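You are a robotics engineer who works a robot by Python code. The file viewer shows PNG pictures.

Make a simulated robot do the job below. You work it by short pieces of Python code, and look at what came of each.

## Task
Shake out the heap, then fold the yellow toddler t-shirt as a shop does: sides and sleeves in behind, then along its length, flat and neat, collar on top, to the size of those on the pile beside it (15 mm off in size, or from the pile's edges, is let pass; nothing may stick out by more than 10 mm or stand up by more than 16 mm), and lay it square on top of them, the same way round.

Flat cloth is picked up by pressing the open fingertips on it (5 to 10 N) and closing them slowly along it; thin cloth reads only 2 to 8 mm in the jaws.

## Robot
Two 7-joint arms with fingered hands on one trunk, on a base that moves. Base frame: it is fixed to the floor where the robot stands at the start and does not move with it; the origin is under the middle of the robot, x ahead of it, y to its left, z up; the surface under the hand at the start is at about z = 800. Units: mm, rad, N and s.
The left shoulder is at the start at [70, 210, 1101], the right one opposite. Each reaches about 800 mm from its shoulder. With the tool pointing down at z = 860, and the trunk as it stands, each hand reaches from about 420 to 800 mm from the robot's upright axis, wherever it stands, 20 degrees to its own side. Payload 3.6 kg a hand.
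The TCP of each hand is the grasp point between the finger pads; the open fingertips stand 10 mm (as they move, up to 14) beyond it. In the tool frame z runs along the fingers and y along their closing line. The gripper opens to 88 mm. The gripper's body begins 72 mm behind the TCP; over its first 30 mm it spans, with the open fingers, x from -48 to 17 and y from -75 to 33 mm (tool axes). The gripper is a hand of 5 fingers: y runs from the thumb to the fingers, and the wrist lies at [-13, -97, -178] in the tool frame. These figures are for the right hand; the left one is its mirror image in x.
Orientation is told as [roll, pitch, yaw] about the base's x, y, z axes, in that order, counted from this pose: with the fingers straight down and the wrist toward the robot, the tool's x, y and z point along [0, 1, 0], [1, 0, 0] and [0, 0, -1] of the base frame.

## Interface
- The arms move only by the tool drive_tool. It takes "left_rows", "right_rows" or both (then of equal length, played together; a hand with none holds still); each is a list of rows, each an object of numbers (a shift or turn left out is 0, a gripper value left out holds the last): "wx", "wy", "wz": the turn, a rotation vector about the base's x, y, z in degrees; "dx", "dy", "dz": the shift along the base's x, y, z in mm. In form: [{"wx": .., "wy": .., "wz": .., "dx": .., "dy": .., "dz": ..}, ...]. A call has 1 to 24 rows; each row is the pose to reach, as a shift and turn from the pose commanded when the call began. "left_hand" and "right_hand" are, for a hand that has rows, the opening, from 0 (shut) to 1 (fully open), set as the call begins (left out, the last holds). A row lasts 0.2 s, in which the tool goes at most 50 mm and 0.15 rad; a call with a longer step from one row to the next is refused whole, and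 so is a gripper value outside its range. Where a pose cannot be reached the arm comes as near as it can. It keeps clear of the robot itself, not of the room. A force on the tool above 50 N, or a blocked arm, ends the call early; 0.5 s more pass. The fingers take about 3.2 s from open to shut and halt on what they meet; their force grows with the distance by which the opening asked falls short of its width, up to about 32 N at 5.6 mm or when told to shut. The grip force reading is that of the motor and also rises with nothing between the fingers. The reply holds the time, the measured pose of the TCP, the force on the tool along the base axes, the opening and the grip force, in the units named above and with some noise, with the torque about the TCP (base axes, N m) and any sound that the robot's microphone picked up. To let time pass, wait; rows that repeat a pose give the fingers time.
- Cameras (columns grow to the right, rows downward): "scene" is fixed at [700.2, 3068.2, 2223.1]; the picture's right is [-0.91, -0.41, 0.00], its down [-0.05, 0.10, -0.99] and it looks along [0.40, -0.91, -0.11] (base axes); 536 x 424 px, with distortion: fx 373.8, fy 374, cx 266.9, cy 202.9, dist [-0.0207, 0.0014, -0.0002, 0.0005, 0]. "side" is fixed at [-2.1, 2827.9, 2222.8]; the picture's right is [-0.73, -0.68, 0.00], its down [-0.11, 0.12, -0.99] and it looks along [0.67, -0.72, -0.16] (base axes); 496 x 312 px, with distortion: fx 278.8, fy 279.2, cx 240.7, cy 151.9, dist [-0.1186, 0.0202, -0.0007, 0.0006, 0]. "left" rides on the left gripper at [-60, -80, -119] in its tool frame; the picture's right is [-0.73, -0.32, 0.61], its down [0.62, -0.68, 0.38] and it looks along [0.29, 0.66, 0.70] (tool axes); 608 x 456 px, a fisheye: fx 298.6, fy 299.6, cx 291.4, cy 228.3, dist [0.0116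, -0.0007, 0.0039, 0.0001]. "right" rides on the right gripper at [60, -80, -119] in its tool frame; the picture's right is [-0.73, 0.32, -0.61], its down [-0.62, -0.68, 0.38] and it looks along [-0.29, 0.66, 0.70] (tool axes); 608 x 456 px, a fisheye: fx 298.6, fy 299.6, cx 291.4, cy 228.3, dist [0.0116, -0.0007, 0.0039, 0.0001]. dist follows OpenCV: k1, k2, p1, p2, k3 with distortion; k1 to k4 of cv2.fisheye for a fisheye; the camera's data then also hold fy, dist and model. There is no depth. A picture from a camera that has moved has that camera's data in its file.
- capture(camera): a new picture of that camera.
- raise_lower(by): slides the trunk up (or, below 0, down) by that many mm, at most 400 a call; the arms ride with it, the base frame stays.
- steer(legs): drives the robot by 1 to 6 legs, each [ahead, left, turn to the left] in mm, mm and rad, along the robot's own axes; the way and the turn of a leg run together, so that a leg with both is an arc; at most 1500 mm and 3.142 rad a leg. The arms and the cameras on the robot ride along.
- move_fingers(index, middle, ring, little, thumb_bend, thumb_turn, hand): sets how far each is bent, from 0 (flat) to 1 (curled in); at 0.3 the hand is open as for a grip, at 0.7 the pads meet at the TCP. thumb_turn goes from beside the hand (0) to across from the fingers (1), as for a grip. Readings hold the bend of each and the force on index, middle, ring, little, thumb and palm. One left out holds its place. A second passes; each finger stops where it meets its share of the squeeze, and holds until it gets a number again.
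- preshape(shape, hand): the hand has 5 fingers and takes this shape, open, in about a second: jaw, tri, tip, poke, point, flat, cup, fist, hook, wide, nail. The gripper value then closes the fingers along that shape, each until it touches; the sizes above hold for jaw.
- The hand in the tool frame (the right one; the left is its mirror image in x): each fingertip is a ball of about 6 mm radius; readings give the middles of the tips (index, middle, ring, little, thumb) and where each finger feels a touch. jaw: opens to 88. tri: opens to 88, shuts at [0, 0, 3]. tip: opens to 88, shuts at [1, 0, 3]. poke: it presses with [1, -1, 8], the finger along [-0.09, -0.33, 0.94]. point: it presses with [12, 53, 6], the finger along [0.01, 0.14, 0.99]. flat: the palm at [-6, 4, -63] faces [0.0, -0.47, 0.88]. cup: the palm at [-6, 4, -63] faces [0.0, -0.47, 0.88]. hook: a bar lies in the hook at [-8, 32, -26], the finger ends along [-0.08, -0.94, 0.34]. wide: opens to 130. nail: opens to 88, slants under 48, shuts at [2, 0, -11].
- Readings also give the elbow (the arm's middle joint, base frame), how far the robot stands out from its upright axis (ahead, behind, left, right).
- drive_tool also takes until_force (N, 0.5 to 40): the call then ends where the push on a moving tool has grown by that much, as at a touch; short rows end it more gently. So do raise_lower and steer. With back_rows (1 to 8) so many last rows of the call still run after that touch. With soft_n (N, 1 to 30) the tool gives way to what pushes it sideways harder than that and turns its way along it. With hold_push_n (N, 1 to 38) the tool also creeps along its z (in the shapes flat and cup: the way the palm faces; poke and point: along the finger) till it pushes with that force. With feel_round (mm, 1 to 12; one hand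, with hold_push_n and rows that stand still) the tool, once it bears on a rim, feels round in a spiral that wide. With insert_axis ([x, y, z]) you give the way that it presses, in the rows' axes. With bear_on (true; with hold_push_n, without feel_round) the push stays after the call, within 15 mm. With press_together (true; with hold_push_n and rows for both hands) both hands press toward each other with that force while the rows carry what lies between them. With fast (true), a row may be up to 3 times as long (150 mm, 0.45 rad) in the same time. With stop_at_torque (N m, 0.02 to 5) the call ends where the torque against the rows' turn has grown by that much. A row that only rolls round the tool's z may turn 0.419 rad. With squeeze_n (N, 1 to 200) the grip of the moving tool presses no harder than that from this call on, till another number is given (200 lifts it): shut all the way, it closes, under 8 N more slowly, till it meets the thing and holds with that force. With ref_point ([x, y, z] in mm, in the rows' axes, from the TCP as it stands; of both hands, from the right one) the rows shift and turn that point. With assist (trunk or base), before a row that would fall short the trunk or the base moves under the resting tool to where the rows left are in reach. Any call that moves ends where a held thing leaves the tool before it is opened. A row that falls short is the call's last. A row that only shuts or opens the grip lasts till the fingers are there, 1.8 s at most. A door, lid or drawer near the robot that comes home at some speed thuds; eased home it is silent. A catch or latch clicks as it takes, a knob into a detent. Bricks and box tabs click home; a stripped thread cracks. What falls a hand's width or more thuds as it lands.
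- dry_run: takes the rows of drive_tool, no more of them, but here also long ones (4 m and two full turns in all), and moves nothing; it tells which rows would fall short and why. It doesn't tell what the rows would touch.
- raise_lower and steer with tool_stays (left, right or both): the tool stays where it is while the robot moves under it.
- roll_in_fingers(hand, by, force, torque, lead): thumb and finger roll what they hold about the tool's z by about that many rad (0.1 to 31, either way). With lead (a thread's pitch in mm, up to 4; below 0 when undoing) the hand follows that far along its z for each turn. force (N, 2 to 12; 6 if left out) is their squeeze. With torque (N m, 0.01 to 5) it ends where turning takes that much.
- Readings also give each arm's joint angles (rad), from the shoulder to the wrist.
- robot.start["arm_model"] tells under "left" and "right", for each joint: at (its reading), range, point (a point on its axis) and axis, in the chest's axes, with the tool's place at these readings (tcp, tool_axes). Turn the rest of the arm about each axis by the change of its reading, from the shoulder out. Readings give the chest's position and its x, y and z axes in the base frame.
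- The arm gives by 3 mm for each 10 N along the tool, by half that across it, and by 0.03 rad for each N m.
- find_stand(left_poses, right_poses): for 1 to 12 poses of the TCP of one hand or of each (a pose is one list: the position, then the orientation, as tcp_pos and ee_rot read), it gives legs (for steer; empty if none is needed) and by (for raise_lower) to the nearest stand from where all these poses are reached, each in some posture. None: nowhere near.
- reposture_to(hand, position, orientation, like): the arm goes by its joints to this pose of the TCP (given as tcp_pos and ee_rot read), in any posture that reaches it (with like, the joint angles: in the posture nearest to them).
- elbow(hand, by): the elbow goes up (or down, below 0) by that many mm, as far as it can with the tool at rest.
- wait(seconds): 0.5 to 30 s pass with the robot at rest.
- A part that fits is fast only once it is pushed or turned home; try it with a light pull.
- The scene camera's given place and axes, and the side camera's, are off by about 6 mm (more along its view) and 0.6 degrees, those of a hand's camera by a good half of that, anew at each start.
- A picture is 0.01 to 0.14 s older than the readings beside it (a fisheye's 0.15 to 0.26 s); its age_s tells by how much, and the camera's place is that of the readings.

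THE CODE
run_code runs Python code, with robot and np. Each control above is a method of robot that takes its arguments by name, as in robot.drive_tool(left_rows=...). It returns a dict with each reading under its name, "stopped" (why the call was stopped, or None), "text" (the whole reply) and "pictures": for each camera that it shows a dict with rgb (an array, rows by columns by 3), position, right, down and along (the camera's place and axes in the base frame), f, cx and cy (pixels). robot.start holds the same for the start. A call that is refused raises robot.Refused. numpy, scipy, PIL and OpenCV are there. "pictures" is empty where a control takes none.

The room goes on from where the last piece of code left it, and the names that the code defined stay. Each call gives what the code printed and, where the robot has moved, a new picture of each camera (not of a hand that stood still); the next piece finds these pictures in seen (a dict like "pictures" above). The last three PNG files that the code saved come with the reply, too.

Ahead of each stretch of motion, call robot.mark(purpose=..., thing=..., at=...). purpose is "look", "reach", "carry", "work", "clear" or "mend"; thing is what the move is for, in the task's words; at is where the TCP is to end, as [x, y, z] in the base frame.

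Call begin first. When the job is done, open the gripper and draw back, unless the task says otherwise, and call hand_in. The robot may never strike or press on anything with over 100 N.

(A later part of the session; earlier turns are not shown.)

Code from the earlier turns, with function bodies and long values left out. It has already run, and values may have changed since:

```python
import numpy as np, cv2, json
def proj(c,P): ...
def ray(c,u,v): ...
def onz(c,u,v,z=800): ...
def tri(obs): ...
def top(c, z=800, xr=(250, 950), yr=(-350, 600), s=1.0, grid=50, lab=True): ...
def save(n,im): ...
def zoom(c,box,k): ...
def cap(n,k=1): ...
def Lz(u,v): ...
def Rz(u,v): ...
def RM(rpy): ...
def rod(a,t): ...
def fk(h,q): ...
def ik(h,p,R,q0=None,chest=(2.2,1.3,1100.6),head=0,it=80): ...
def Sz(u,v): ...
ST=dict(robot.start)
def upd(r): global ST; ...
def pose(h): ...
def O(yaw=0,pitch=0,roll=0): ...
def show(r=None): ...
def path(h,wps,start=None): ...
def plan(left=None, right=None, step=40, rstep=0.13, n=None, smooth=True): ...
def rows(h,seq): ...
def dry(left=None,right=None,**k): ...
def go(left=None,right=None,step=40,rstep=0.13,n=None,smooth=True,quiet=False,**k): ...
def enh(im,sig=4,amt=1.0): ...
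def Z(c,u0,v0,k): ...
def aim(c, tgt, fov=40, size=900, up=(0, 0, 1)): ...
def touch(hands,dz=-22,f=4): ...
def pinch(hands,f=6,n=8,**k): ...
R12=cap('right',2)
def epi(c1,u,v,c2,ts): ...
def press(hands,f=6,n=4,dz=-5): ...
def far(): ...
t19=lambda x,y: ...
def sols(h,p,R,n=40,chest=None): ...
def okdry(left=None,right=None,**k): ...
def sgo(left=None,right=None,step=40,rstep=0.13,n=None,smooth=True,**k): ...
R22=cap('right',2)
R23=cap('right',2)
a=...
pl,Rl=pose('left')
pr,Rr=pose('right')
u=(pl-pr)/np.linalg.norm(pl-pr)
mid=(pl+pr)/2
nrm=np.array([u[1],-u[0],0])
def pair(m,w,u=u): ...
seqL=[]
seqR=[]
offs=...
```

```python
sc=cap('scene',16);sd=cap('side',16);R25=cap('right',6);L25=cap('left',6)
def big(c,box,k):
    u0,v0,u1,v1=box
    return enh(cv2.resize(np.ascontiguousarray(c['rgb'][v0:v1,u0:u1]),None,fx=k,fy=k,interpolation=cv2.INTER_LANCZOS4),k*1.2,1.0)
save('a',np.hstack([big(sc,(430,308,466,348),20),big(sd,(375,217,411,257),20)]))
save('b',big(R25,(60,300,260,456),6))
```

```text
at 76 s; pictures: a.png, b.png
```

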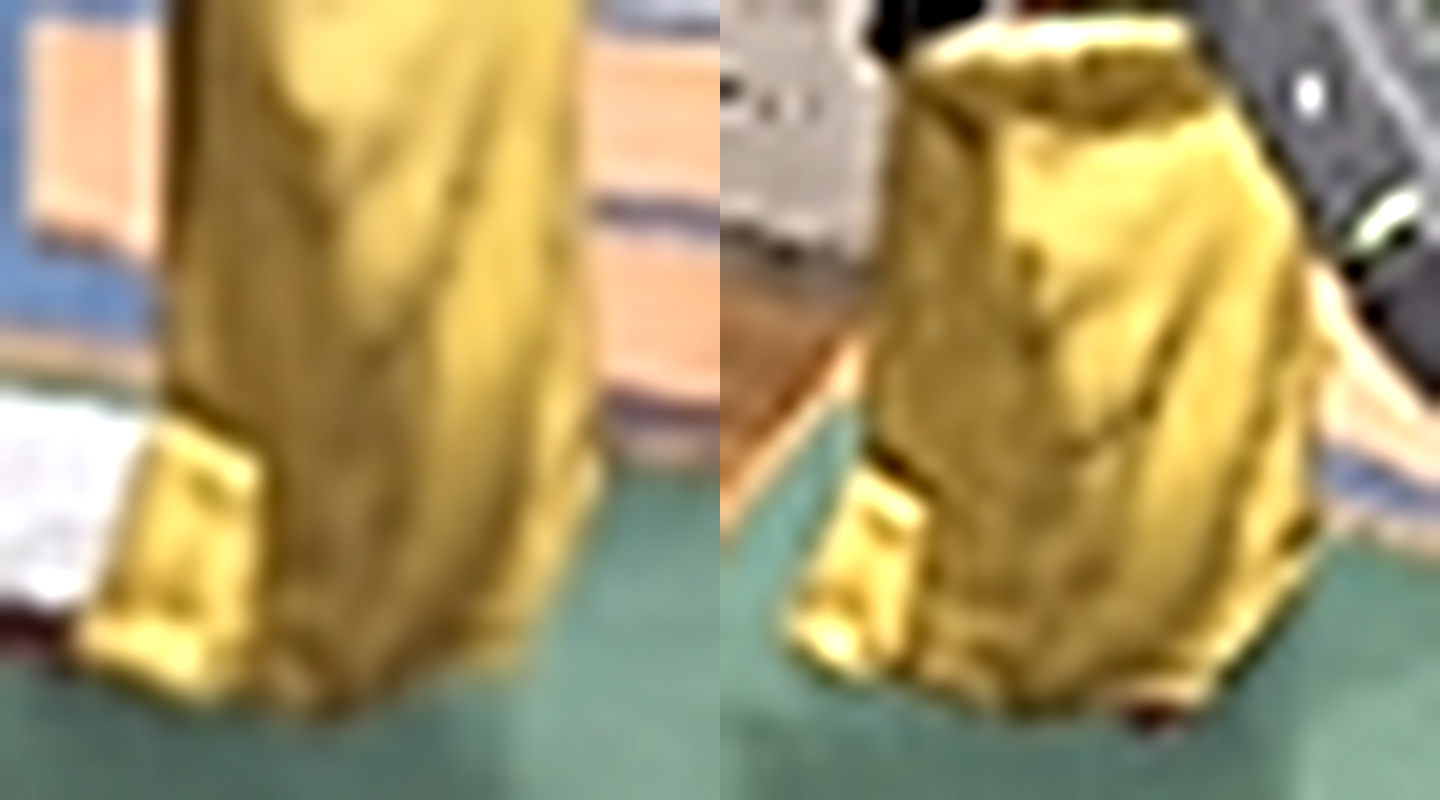

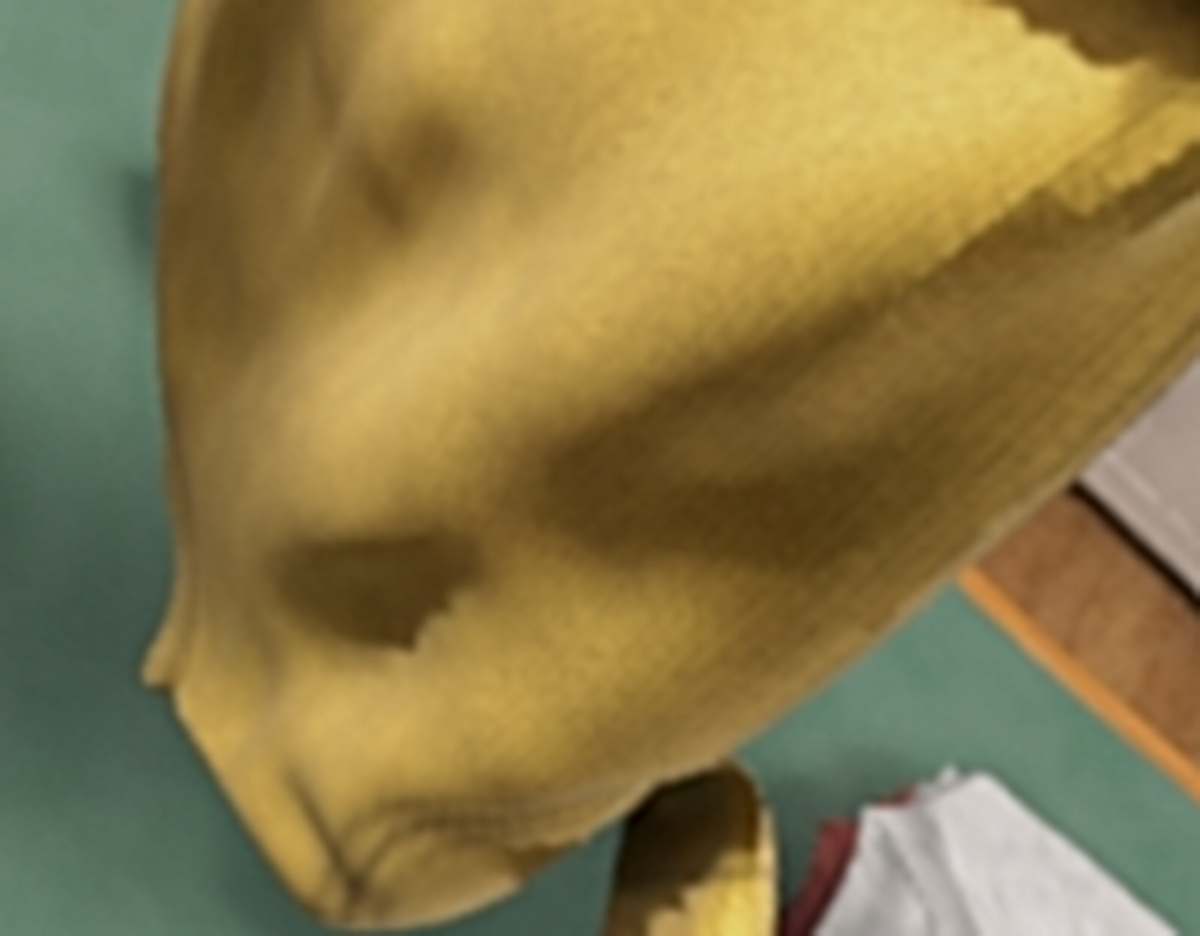

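```python
def capf(n,k):
    return np.mean([robot.capture(camera=n)['pictures'][n]['rgb'].astype(float) for _ in range(k)],0)
sdf=capf('side',40);scf=capf('scene',40)
def st(f,box,k):
    u0,v0,u1,v1=box; g=f[v0:v1,u0:u1,:2].mean(2).astype(np.float32)
    g=cv2.resize(g,None,fx=k,fy=k,interpolation=cv2.INTER_LANCZOS4); g=np.log(np.maximum(g,5)); g=g-cv2.GaussianBlur(g,(0,0),k*1.6)
    return np.clip(128+g*700,0,255).astype(np.uint8)
save('a',np.hstack([st(scf,(430,308,466,348),14),st(sdf,(375,217,411,257),14)]))
save('b',np.hstack([enh(aim(R23,[500,200,815],fov=45,size=700)['rgb'],5),enh(aim(R12,[500,130,815],fov=35,size=700)['rgb'],5)]))
```

```text
at 76 s; pictures: a.png, b.png
```

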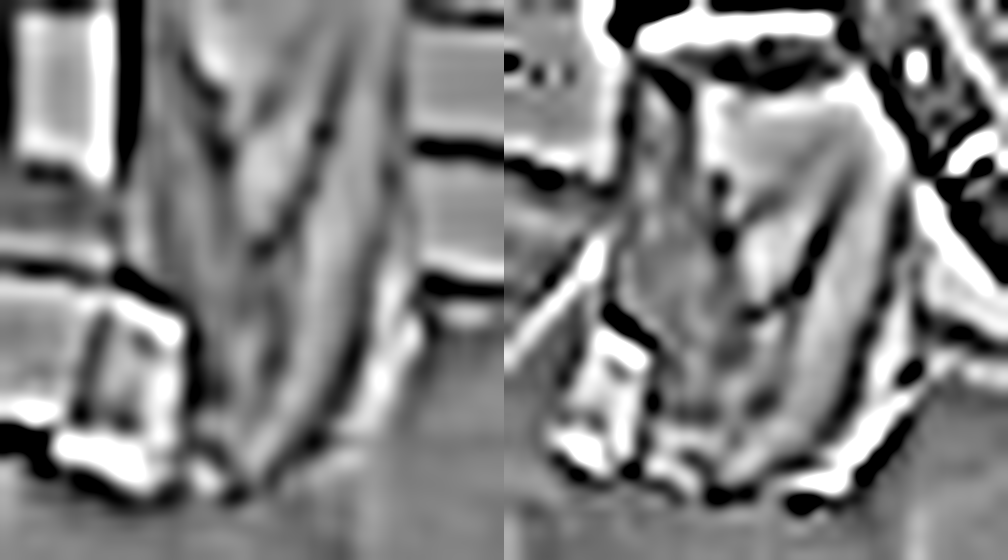

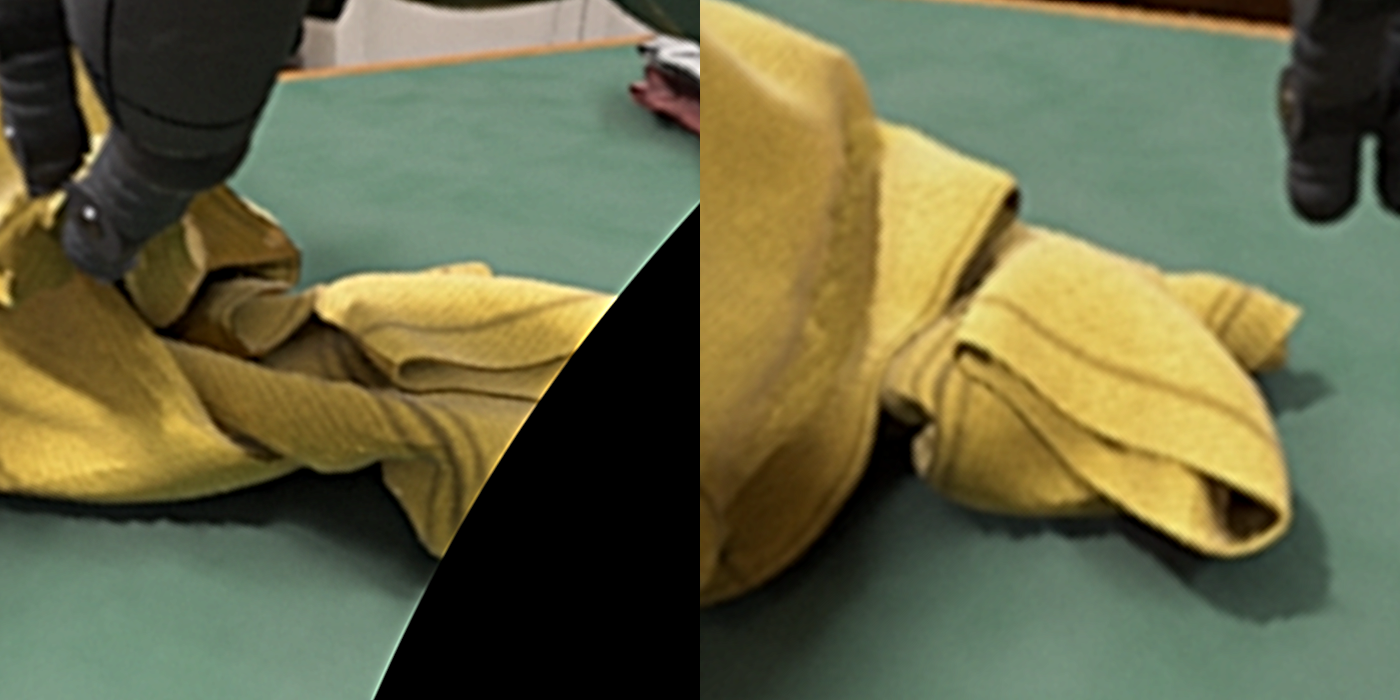

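```python
def feas(h,p,R,chest,tries=((1.5,0.8,-1.8,2.0,0.7,-0.9,1.2),(0.9,0.5,-1.4,1.8,0.2,-0.9,1.2),(2.1,0.6,-1.9,1.8,1.2,-0.9,0.8))):
    for q0 in tries:
        q,e,pts=ik(h,p,R,q0=q0,chest=chest,it=40)
        if e<4e-3: return True
    return False
import time;t0=time.time()
for cz,z in ((1205,1230),(1350,1230),(1205,1020),(1350,1020),(1100,812),(1205,812)):
    print('chest',cz,'z',z)
    for h,x in (('left',385),('right',628)):
        s=''
        for y in (-160,-80,0,80,160):
            ok=[yw for yw in range(-60,106,15) if feas(h,[x,y,z],O(yw,0),(2,0,cz))]
            s+=f'  y{y}:{(min(ok),max(ok)) if ok else None}'
        print(' ',h,s)
print(time.time()-t0)
```

```text
chest 1205 z 1230
  left   y-160:(-60, 15)  y-80:(-60, 30)  y0:(-60, 45)  y80:(-60, 45)  y160:(-60, 30)
  right   y-160:(-45, 60)  y-80:(-45, 75)  y0:(-30, 75)  y80:(-15, 60)  y160:None
chest 1350 z 1230
  left   y-160:(-60, 15)  y-80:(-60, 45)  y0:(-60, 90)  y80:(-60, 105)  y160:(-60, 90)
  right   y-160:(-60, 90)  y-80:(-60, 90)  y0:(-45, 90)  y80:(-30, 75)  y160:(0, 60)
chest 1205 z 1020
  left   y-160:(-60, 15)  y-80:(-60, 45)  y0:(-60, 105)  y80:(-60, 105)  y160:(-60, 90)
  right   y-160:(-60, 90)  y-80:(-60, 90)  y0:(-45, 90)  y80:(-30, 75)  y160:(0, 60)
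chest 1350 z 1020
  left   y-160:(-60, 0)  y-80:(-60, 30)  y0:(-60, 45)  y80:(-60, 45)  y160:(-60, 45)
  right   y-160:(-60, 90)  y-80:(-60, 90)  y0:(-60, 90)  y80:(-30, 75)  y160:(15, 45)
chest 1100 z 812
  left   y-160:(-60, 0)  y-80:(-60, 30)  y0:(-60, 60)  y80:(-60, 45)  y160:(-60, 45)
  right   y-160:(-60, 90)  y-80:(-60, 90)  y0:(-60, 90)  y80:(-30, 75)  y160:(15, 45)
chest 1205 z 812
  left   y-160:(-60, 0)  y-80:(-60, 30)  y0:(-60, 45)  y80:(-60, 45)  y160:(-60, 15)
  right   y-160:(-60, 75)  y-80:(-60, 75)  y0:(-45, 75)  y80:(-15, 60)  y160:None
14.143769025802612
at 76 s; pictures: none, as the robot has not moved
```

```python
robot.mark(purpose='work',thing='yellow t-shirt, lay it flat, back up',at=[628,415,815])
WL=[];WR=[]
for phi,m,w,yl,yr,pt in [(80,(545,215,1268),248,-18,28,-22),(105,(540,190,1264),246,-8,38,-15),(130,(530,160,1258),244,3,48,-8),(155,(517,130,1252),243,13,57,-3),(180,(507,105,1245),242,22,65,0)]:
    uu=np.array([np.cos(np.radians(phi)),np.sin(np.radians(phi)),0]); l,r=pair(np.array(m,float),w,uu)
    WL.append((l,O(yl,pt)));WR.append((r,O(yr,pt)))
print(okdry(WL,WR,step=28))
```

```text
True
at 76 s; pictures: scene, side
```

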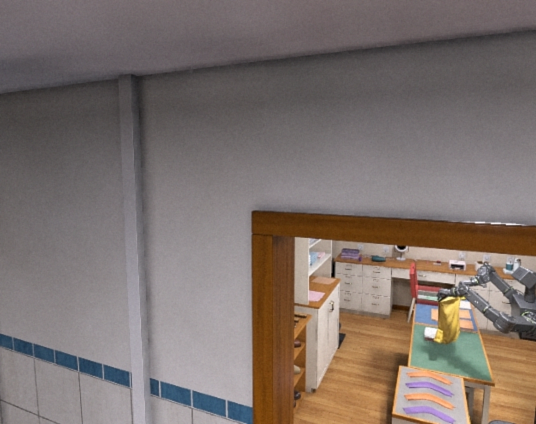

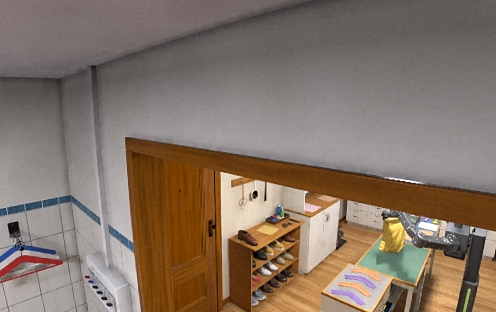

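```python
sgo(WL,WR,step=28)
sc=cap('scene',10);sd=cap('side',10);R26=cap('right',3);L26=cap('left',3)
save('a',np.hstack([big(sc,(425,288,480,350),13),big(sd,(375,205,430,267),13)]))
```

```text
t 80.5 stopped None base [-0.4, 168.2, -0.009] chest z 1205.4
  left [385.1, 104.8, 1245.6] [ 0.1 -0.2 21.8] F [1.5, 0.3, 0.3] w 0.0 g 12.2 [0.0, 0.0, 0.1, 0.0, 0.0, 0.0] q [2.779, -0.005, -1.967, 1.752, 2.126, -1.367, 1.82]
  right [627.8, 104.2, 1244.5] [-0.1  0.  64.8] F [-1.2, -0.6, -0.2] w 0.0 g 12.1 [0.1, 0.0, 0.1, 0.1, 0.0, 0.0] q [1.972, 0.311, -1.587, 0.836, 2.128, -1.351, -0.552]
  >> ["left joints allow a turn about the tool's z of: [2.618, -0.175]", "right joints allow a turn about the tool's z of: [1.571, -0.175]"]
at 82 s; pictures: scene, right, left, side, a.png
```

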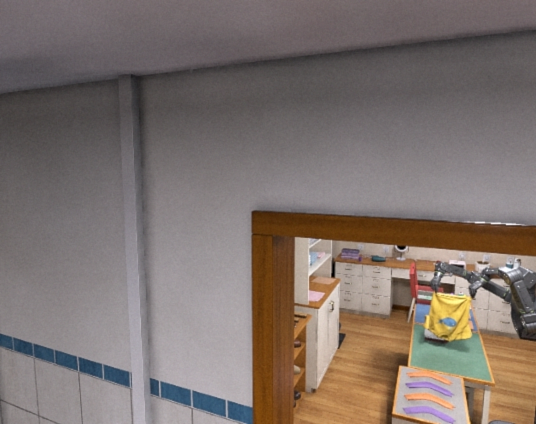

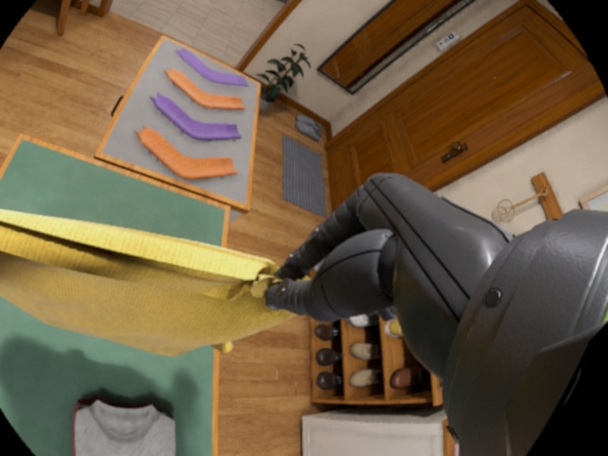

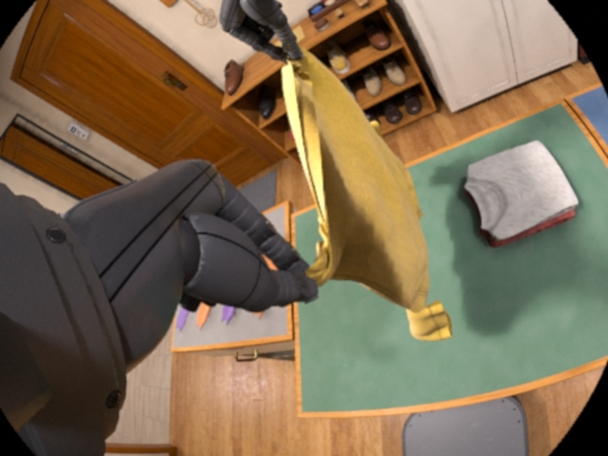

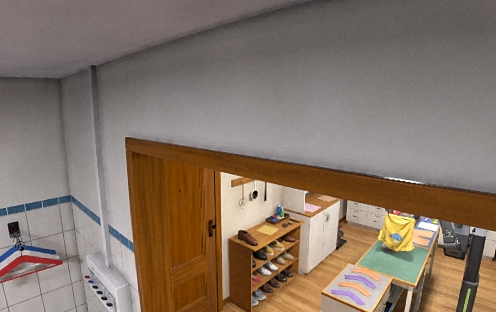

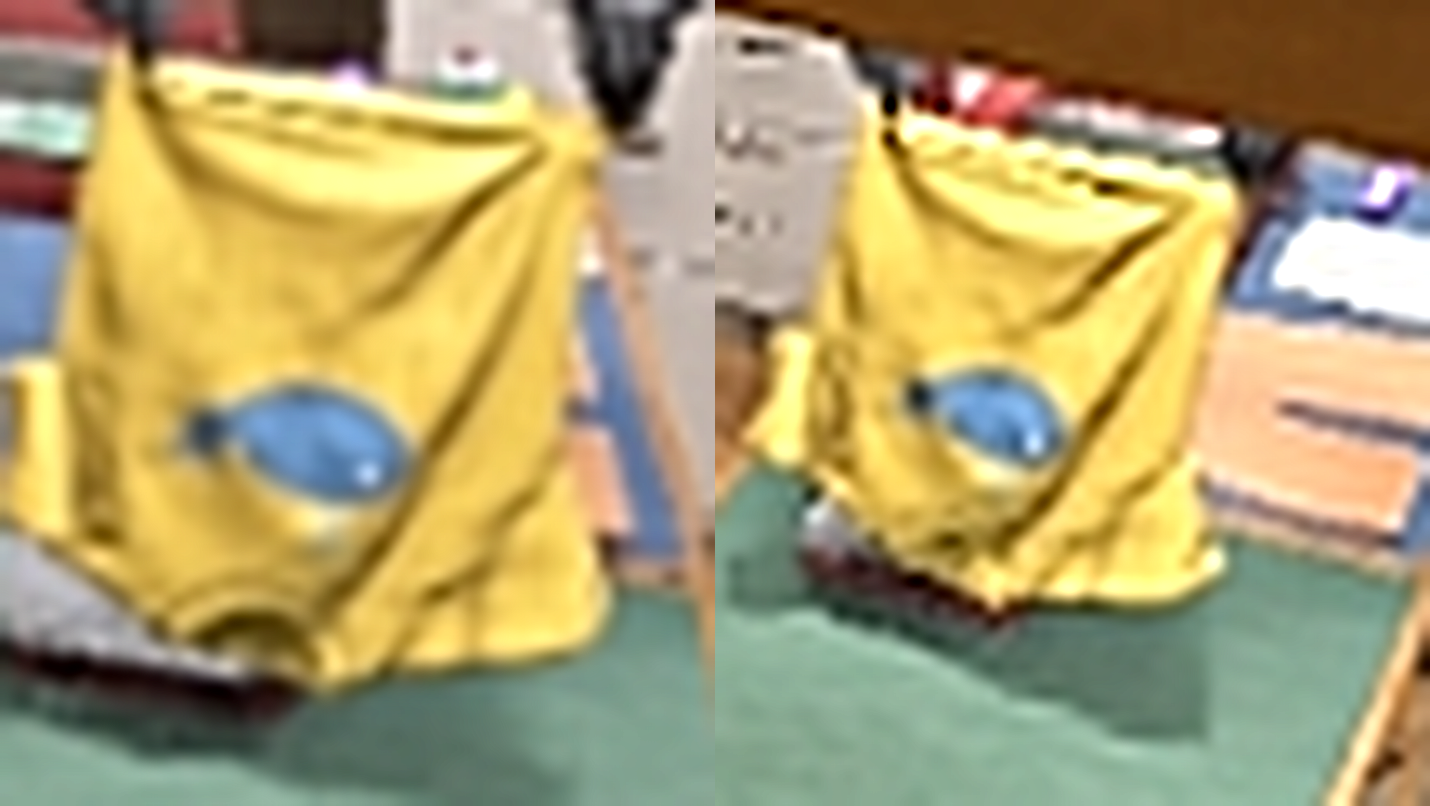

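```python
np.set_printoptions(precision=1,suppress=True)
s_=Z(sc,425,288,13); d_=Z(sd,375,205,13)
def ony(c,u,v,y):
    w=ray(c,u,v); return c['position']+w*(y-c['position'][1])/w[1]
# offset of scene camera from known TCPs
for h,uv in (('left',(620,122)),('right',(135,55))):
    print(h,pose(h)[0],proj(sc,pose(h)[0]),s_(*uv)[1:], ony(*s_(*uv),105))
for n,uv in (('collar tip near',(325,690)),('collar far',(165,645)),('near cuff low',(605,635)),('near cuff top',(580,490)),('far cuff low',(8,520)),('far cuff top',(15,365))):
    print(n,ony(*s_(*uv),80),ony(*s_(*uv),150))
print('near sleeve from left cam',[onz(L26,*uv,z) for uv in((450,335),(412,335)) for z in (900,980)])
print('far sleeve',[onz(R26,228,347,z) for z in (900,980)])
print('belly',[onz(R26,175,355,z) for z in (870,950,1050)])
save('a',top(L26,z=900,xr=(230,780),yr=(-100,300),s=1.6))
save('b',top(R26,z=900,xr=(230,780),yr=(-100,300),s=1.6))
```

```text
left [ 385.1  104.8 1245.6] [474.4 297.3] (472.2307692307692, 296.9230769230769) [ 398.8  105.  1246. ]
right [ 627.8  104.2 1244.5] [437.7 292.7] (434.9230769230769, 291.7692307692308) [ 646.7  105.  1249.3]
collar tip near [526.3  80.  876.8] [530.3 150.  908.3]
collar far [611.9  80.  887.6] [614.  150.  918.9]
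near cuff low [385.6  80.  937.4] [392.9 150.  967.5]
near cuff top [ 403.2   80.  1020.5] [ 410.2  150.  1048.6]
far cuff low [700.3  80.  948.4] [700.3 150.  978.2]
far cuff top [ 701.2   80.  1044.1] [ 701.2  150.  1071.7]
near sleeve from left cam [array([383.2,  82.9, 900. ]), array([374.4,  72.2, 980. ]), array([396.5, 141.8, 900. ]), array([385.5, 120.9, 980. ])]
far sleeve [array([763.8, 104.8, 900. ]), array([725.1,  96.8, 980. ])]
belly [array([681.5,  83.8, 870. ]), array([658.5,  79.7, 950. ]), array([ 629.8,   74.5, 1050. ])]
at 82 s; pictures: a.png, b.png
```

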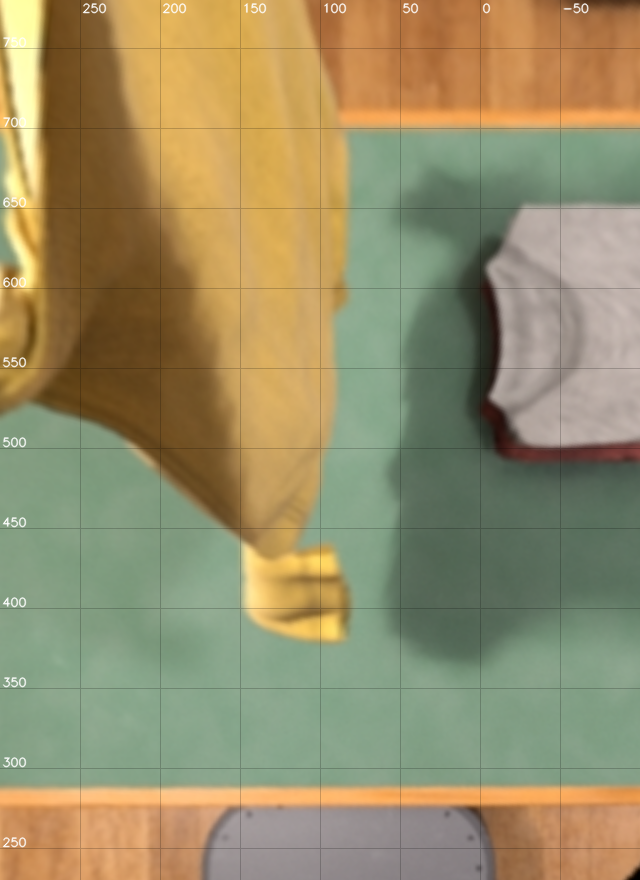

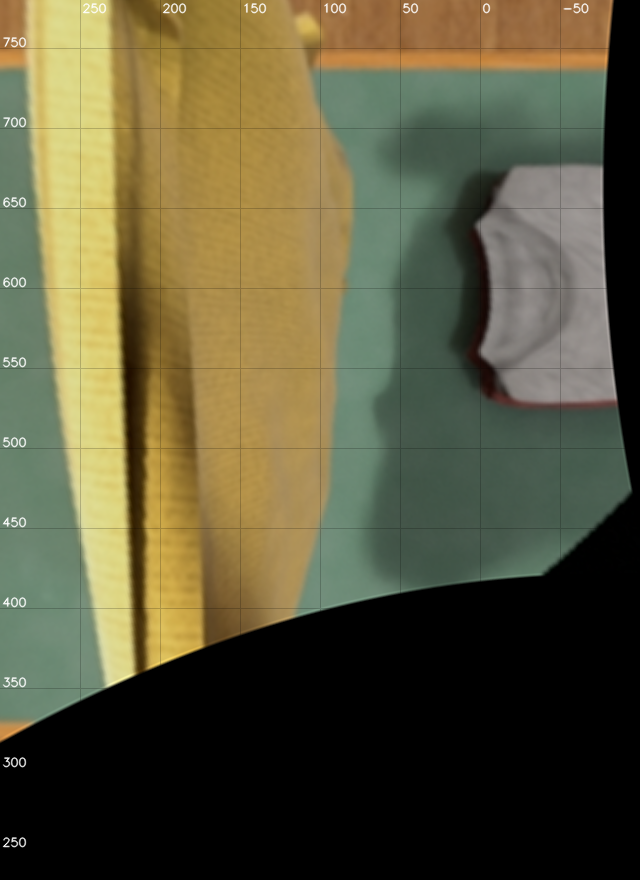

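```python
WL=[([392,60,1200],O(20)),([398,52,1170],O(20)),([398,75,1138],O(23)),([394,125,1095],O(28)),([388,175,1050],O(33))]
WR=[([631,58,1180],O(65)),([636,48,1143],O(65)),([636,68,1112],O(65)),([632,114,1072],O(65)),([627,160,1030],O(65))]
sgo(WL,WR,step=20)
sc=cap('scene',6);sd=cap('side',6);R27=cap('right',3);L27=cap('left',3)
save('a',np.hstack([big(sc,(420,305,485,370),11),big(sd,(370,220,435,285),11)]))
save('b',top(L27,z=803,xr=(250,800),yr=(-100,350),s=1.6))
save('c',top(R27,z=803,xr=(250,800),yr=(-100,350),s=1.6))
```

```text
t 86.6 stopped None base [-0.4, 168.2, -0.009] chest z 1205.4
  left [387.5, 175.4, 1050.4] [-0.3  0.1 33.2] F [1.2, -0.6, 0.2] w 0.0 g 11.6 [0.0, 0.0, 0.1, 0.0, 0.0, 0.1] q [2.447, -0.024, -2.154, 2.162, 1.696, -1.206, 2.506]
  right [625.6, 161.1, 1030.3] [-0.1  0.1 64.8] F [-1.0, -0.4, 0.5] w 0.0 g 12.1 [0.1, 0.0, 0.0, 0.0, 0.1, 0.0] q [1.7, 0.337, -1.792, 1.152, 2.021, -0.857, -0.454]
  >> ["left joints allow a turn about the tool's z of: [1.571, -1.047]", "right joints allow a turn about the tool's z of: [2.094, -0.524]"]
at 87 s; pictures: scene, right, left, side, a.png, b.png, c.png
```

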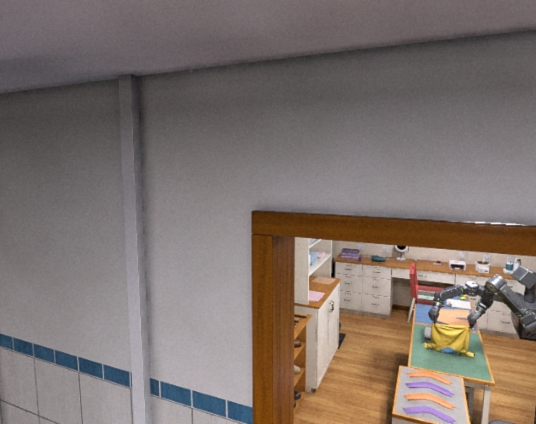

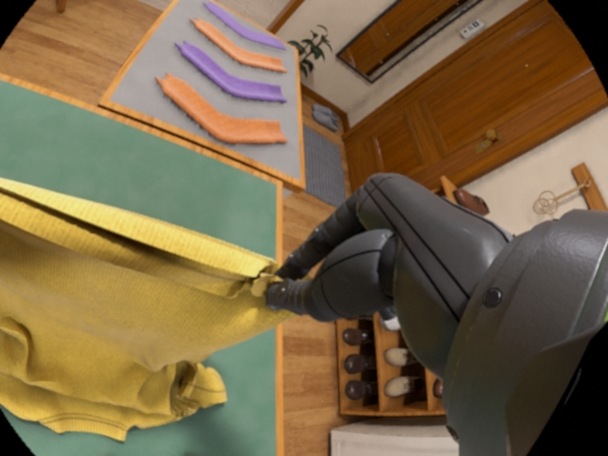

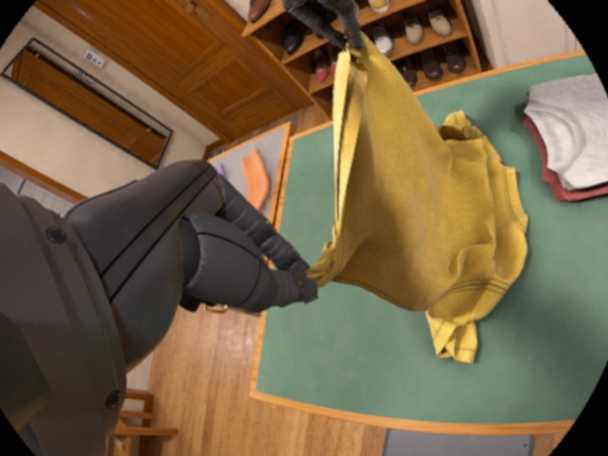

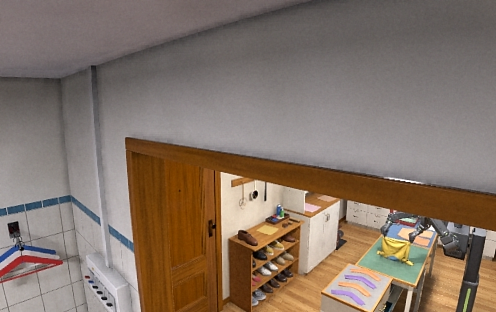

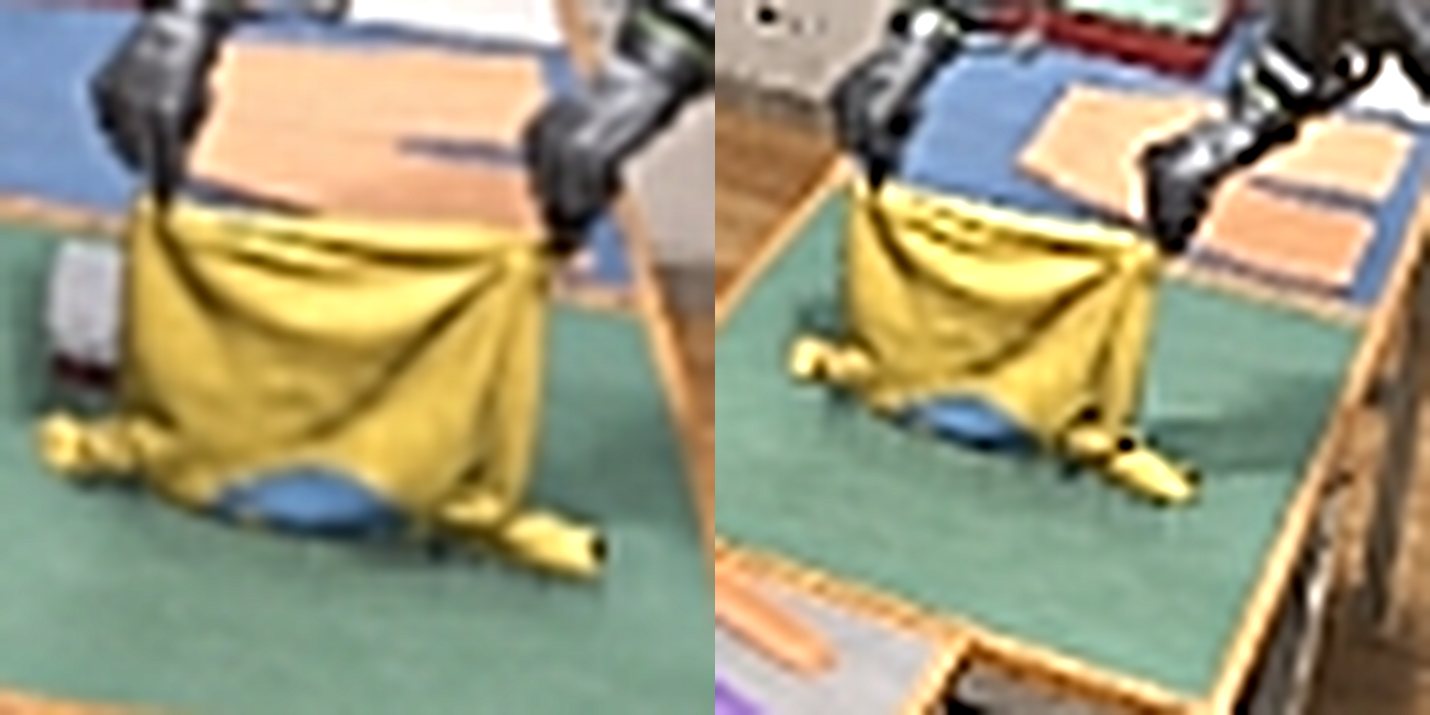

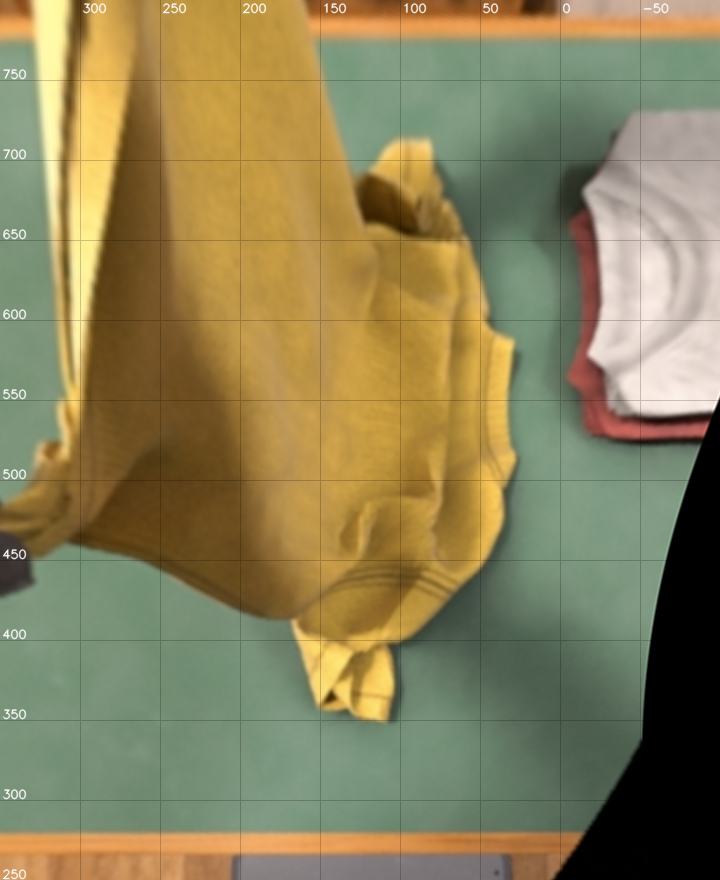

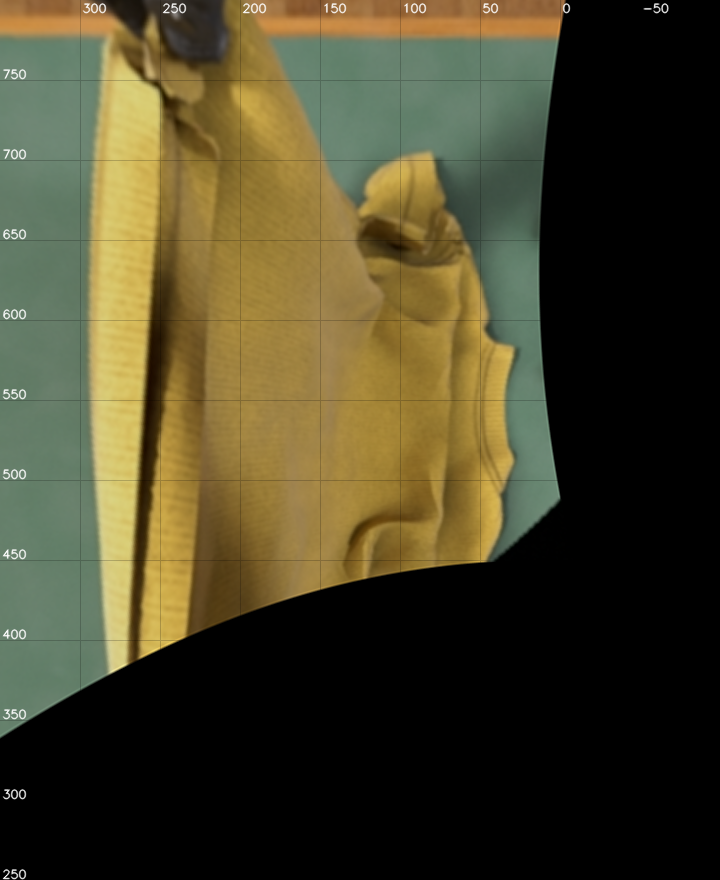

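```python
sgo([([395,228,992],O(36))],[([634,210,975],O(62))],step=20,quiet=True)
upd(robot.steer(legs=[[0,110,0]])); show()
upd(robot.raise_lower(by=-90)); show()
R28=cap('right',3);L28=cap('left',3)
save('b',top(L28,z=803,xr=(250,800),yr=(-50,480),s=1.6))
save('c',top(R28,z=803,xr=(250,800),yr=(-50,480),s=1.6))
```

```text
t 90.5 stopped None base [-2.2, 275.3, -0.002] chest z 1205.8
  left [396.0, 337.4, 991.1] [ 0.2  0.  36.1] F [0.6, -0.6, 0.6] w 0.0 g 12.2 [0.0, 0.1, 0.0, 0.0, 0.0, 0.0] q [2.302, 0.03, -2.313, 2.25, 1.466, -1.189, 2.672]
  right [635.2, 319.5, 974.9] [ 0.1 -0.1 62.5] F [-1.0, 0.0, 0.0] w 0.0 g 11.4 [0.0, 0.0, 0.0, 0.0, 0.0, 0.0] q [1.59, 0.175, -1.812, 0.99, 1.969, -0.768, -0.415]
t 92.3 stopped None base [-2.2, 275.2, -0.002] chest z 1114.6
  left [395.9, 335.9, 901.7] [ 0.3 -0.1 36.1] F [0.8, -0.7, 0.7] w 0.0 g 11.7 [0.0, 0.0, 0.0, 0.1, 0.1, 0.0] q [2.306, 0.033, -2.309, 2.25, 1.47, -1.19, 2.667]
  right [634.6, 318.3, 886.0] [ 0.1 -0.2 62.4] F [-1.3, -0.7, 0.2] w 0.0 g 11.8 [0.1, 0.1, 0.0, 0.0, 0.1, 0.0] q [1.599, 0.173, -1.824, 0.991, 1.984, -0.764, -0.417]
at 92 s; pictures: scene, right, left, side, b.png, c.png
```

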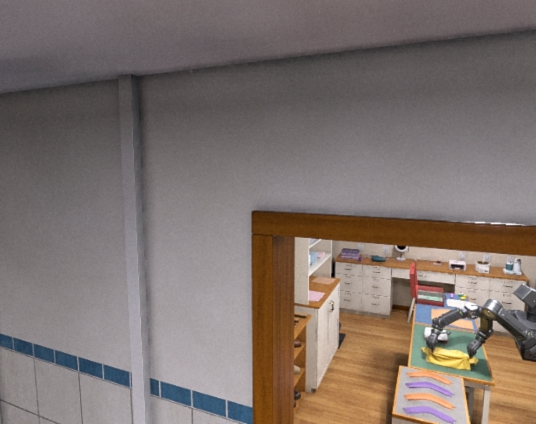

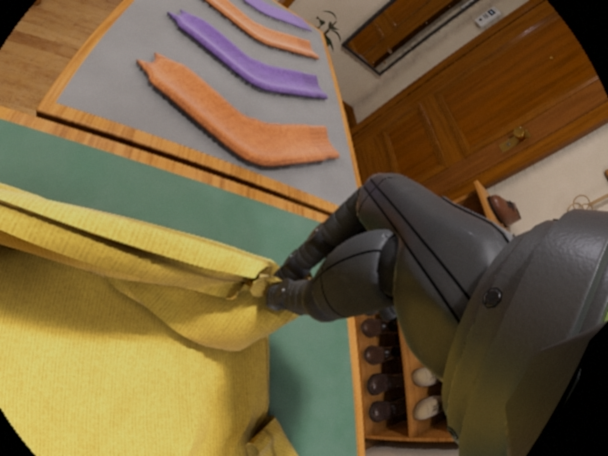

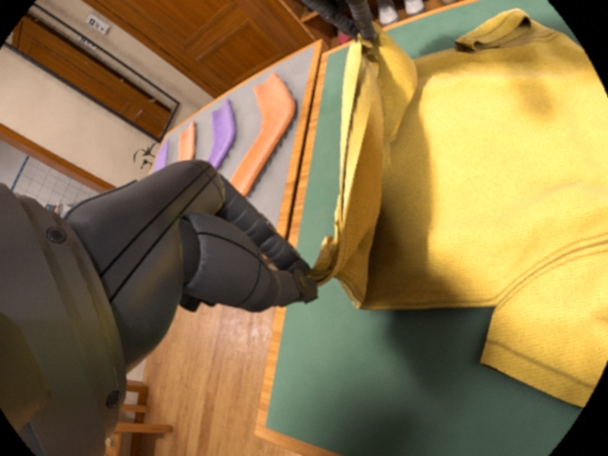

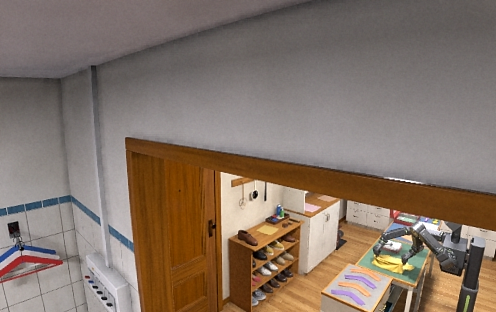

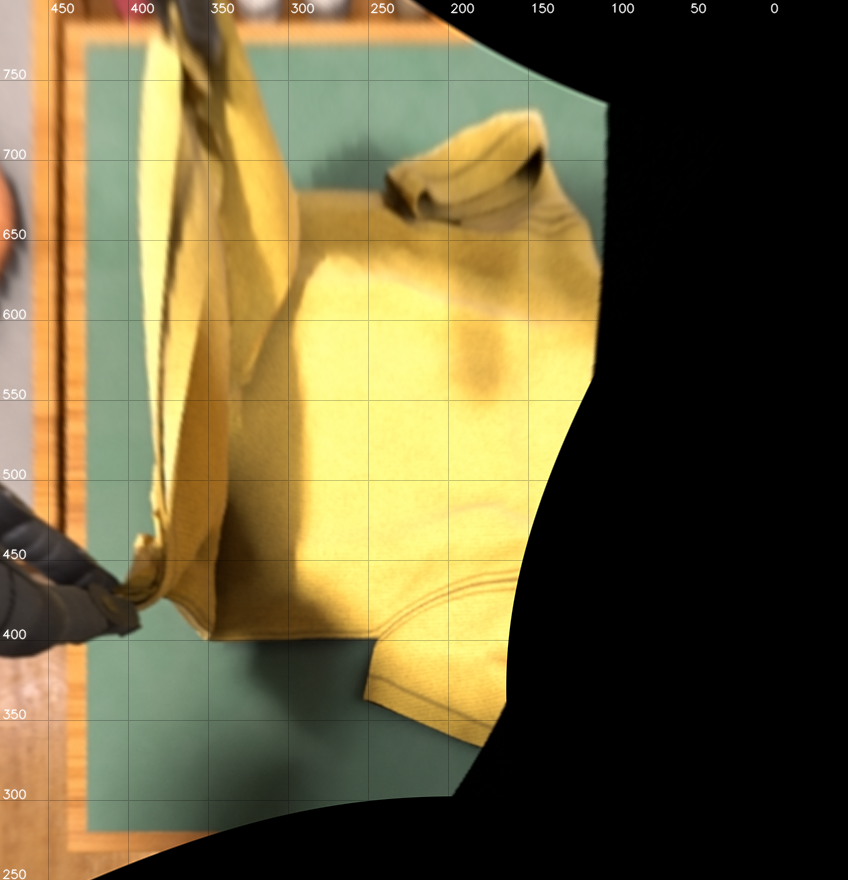

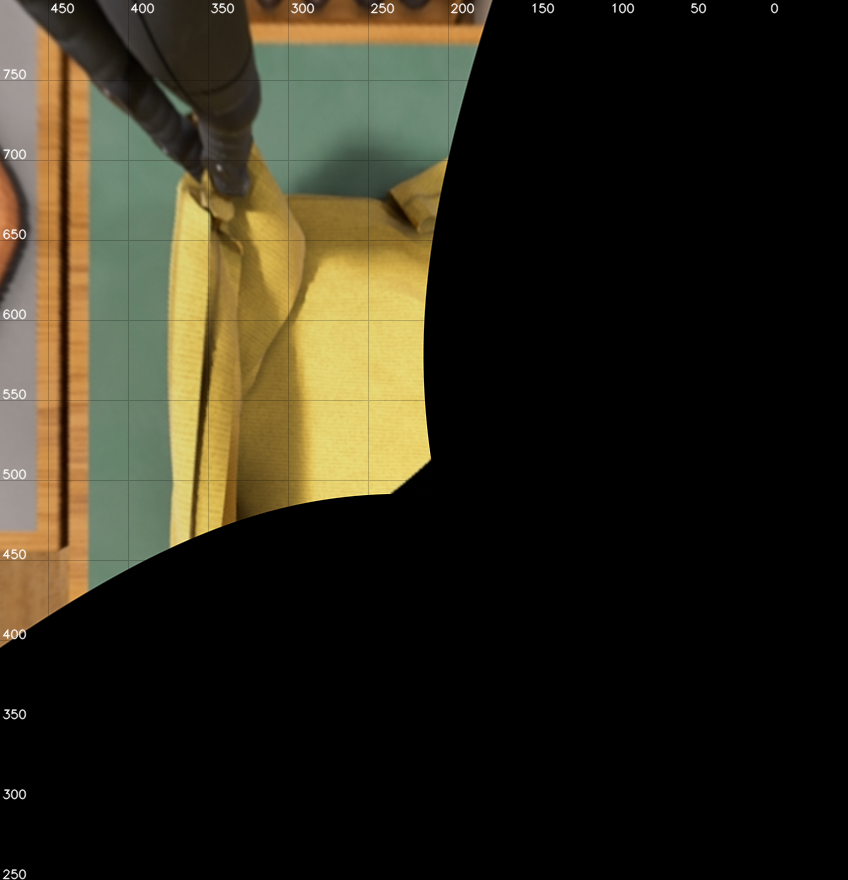

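```python
WL=[([400,375,872],O(38)),([408,412,840],O(39)),([412,436,816],O(40))]
WR=[([641,357,860],O(56)),([650,392,832],O(50)),([654,414,816],O(45))]
print(okdry(WL,WR,step=20))
```

```text
True
at 92 s; pictures: scene, side
```

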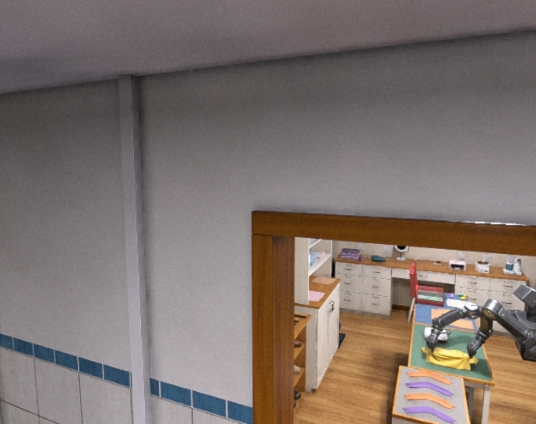

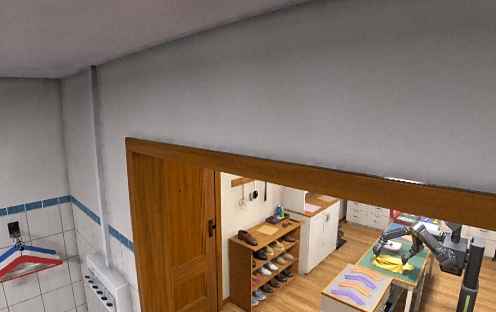

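```python
sgo(WL,WR,step=16)
R29=cap('right',3);L29=cap('left',3)
save('b',top(L29,z=803,xr=(300,780),yr=(150,500),s=2))
save('c',top(R29,z=803,xr=(300,780),yr=(150,500),s=2))
sc=cap('scene',6);sd=cap('side',6)
save('a',np.hstack([big(sc,(410,320,490,385),10),big(sd,(360,228,425,293),10)]))
```

```text
t 95.5 stopped None base [-2.1, 275.1, -0.002] chest z 1117.5
  left [412.0, 436.7, 815.2] [-0.2  0.  39.8] F [0.2, -1.0, 1.2] w 0.0 g 12.1 [0.0, 0.0, 0.0, 0.0, 0.0, 0.1] q [2.033, 0.286, -2.566, 2.283, 1.004, -1.236, 2.782]
  right [654.4, 413.1, 815.9] [ 0.2  0.  44.9] F [-0.8, -1.7, 3.8] w 0.0 g 12.0 [0.1, 0.0, 0.0, 0.1, 0.1, 0.1] q [1.384, -0.415, -2.222, 0.133, 2.353, -0.71, -0.374]
  >> ["left joints allow a turn about the tool's z of: [1.571, -0.524]", "right joints allow a turn about the tool's z of: [0.0, 0.0]"]
at 96 s; pictures: scene, right, left, side, b.png, c.png, a.png
```

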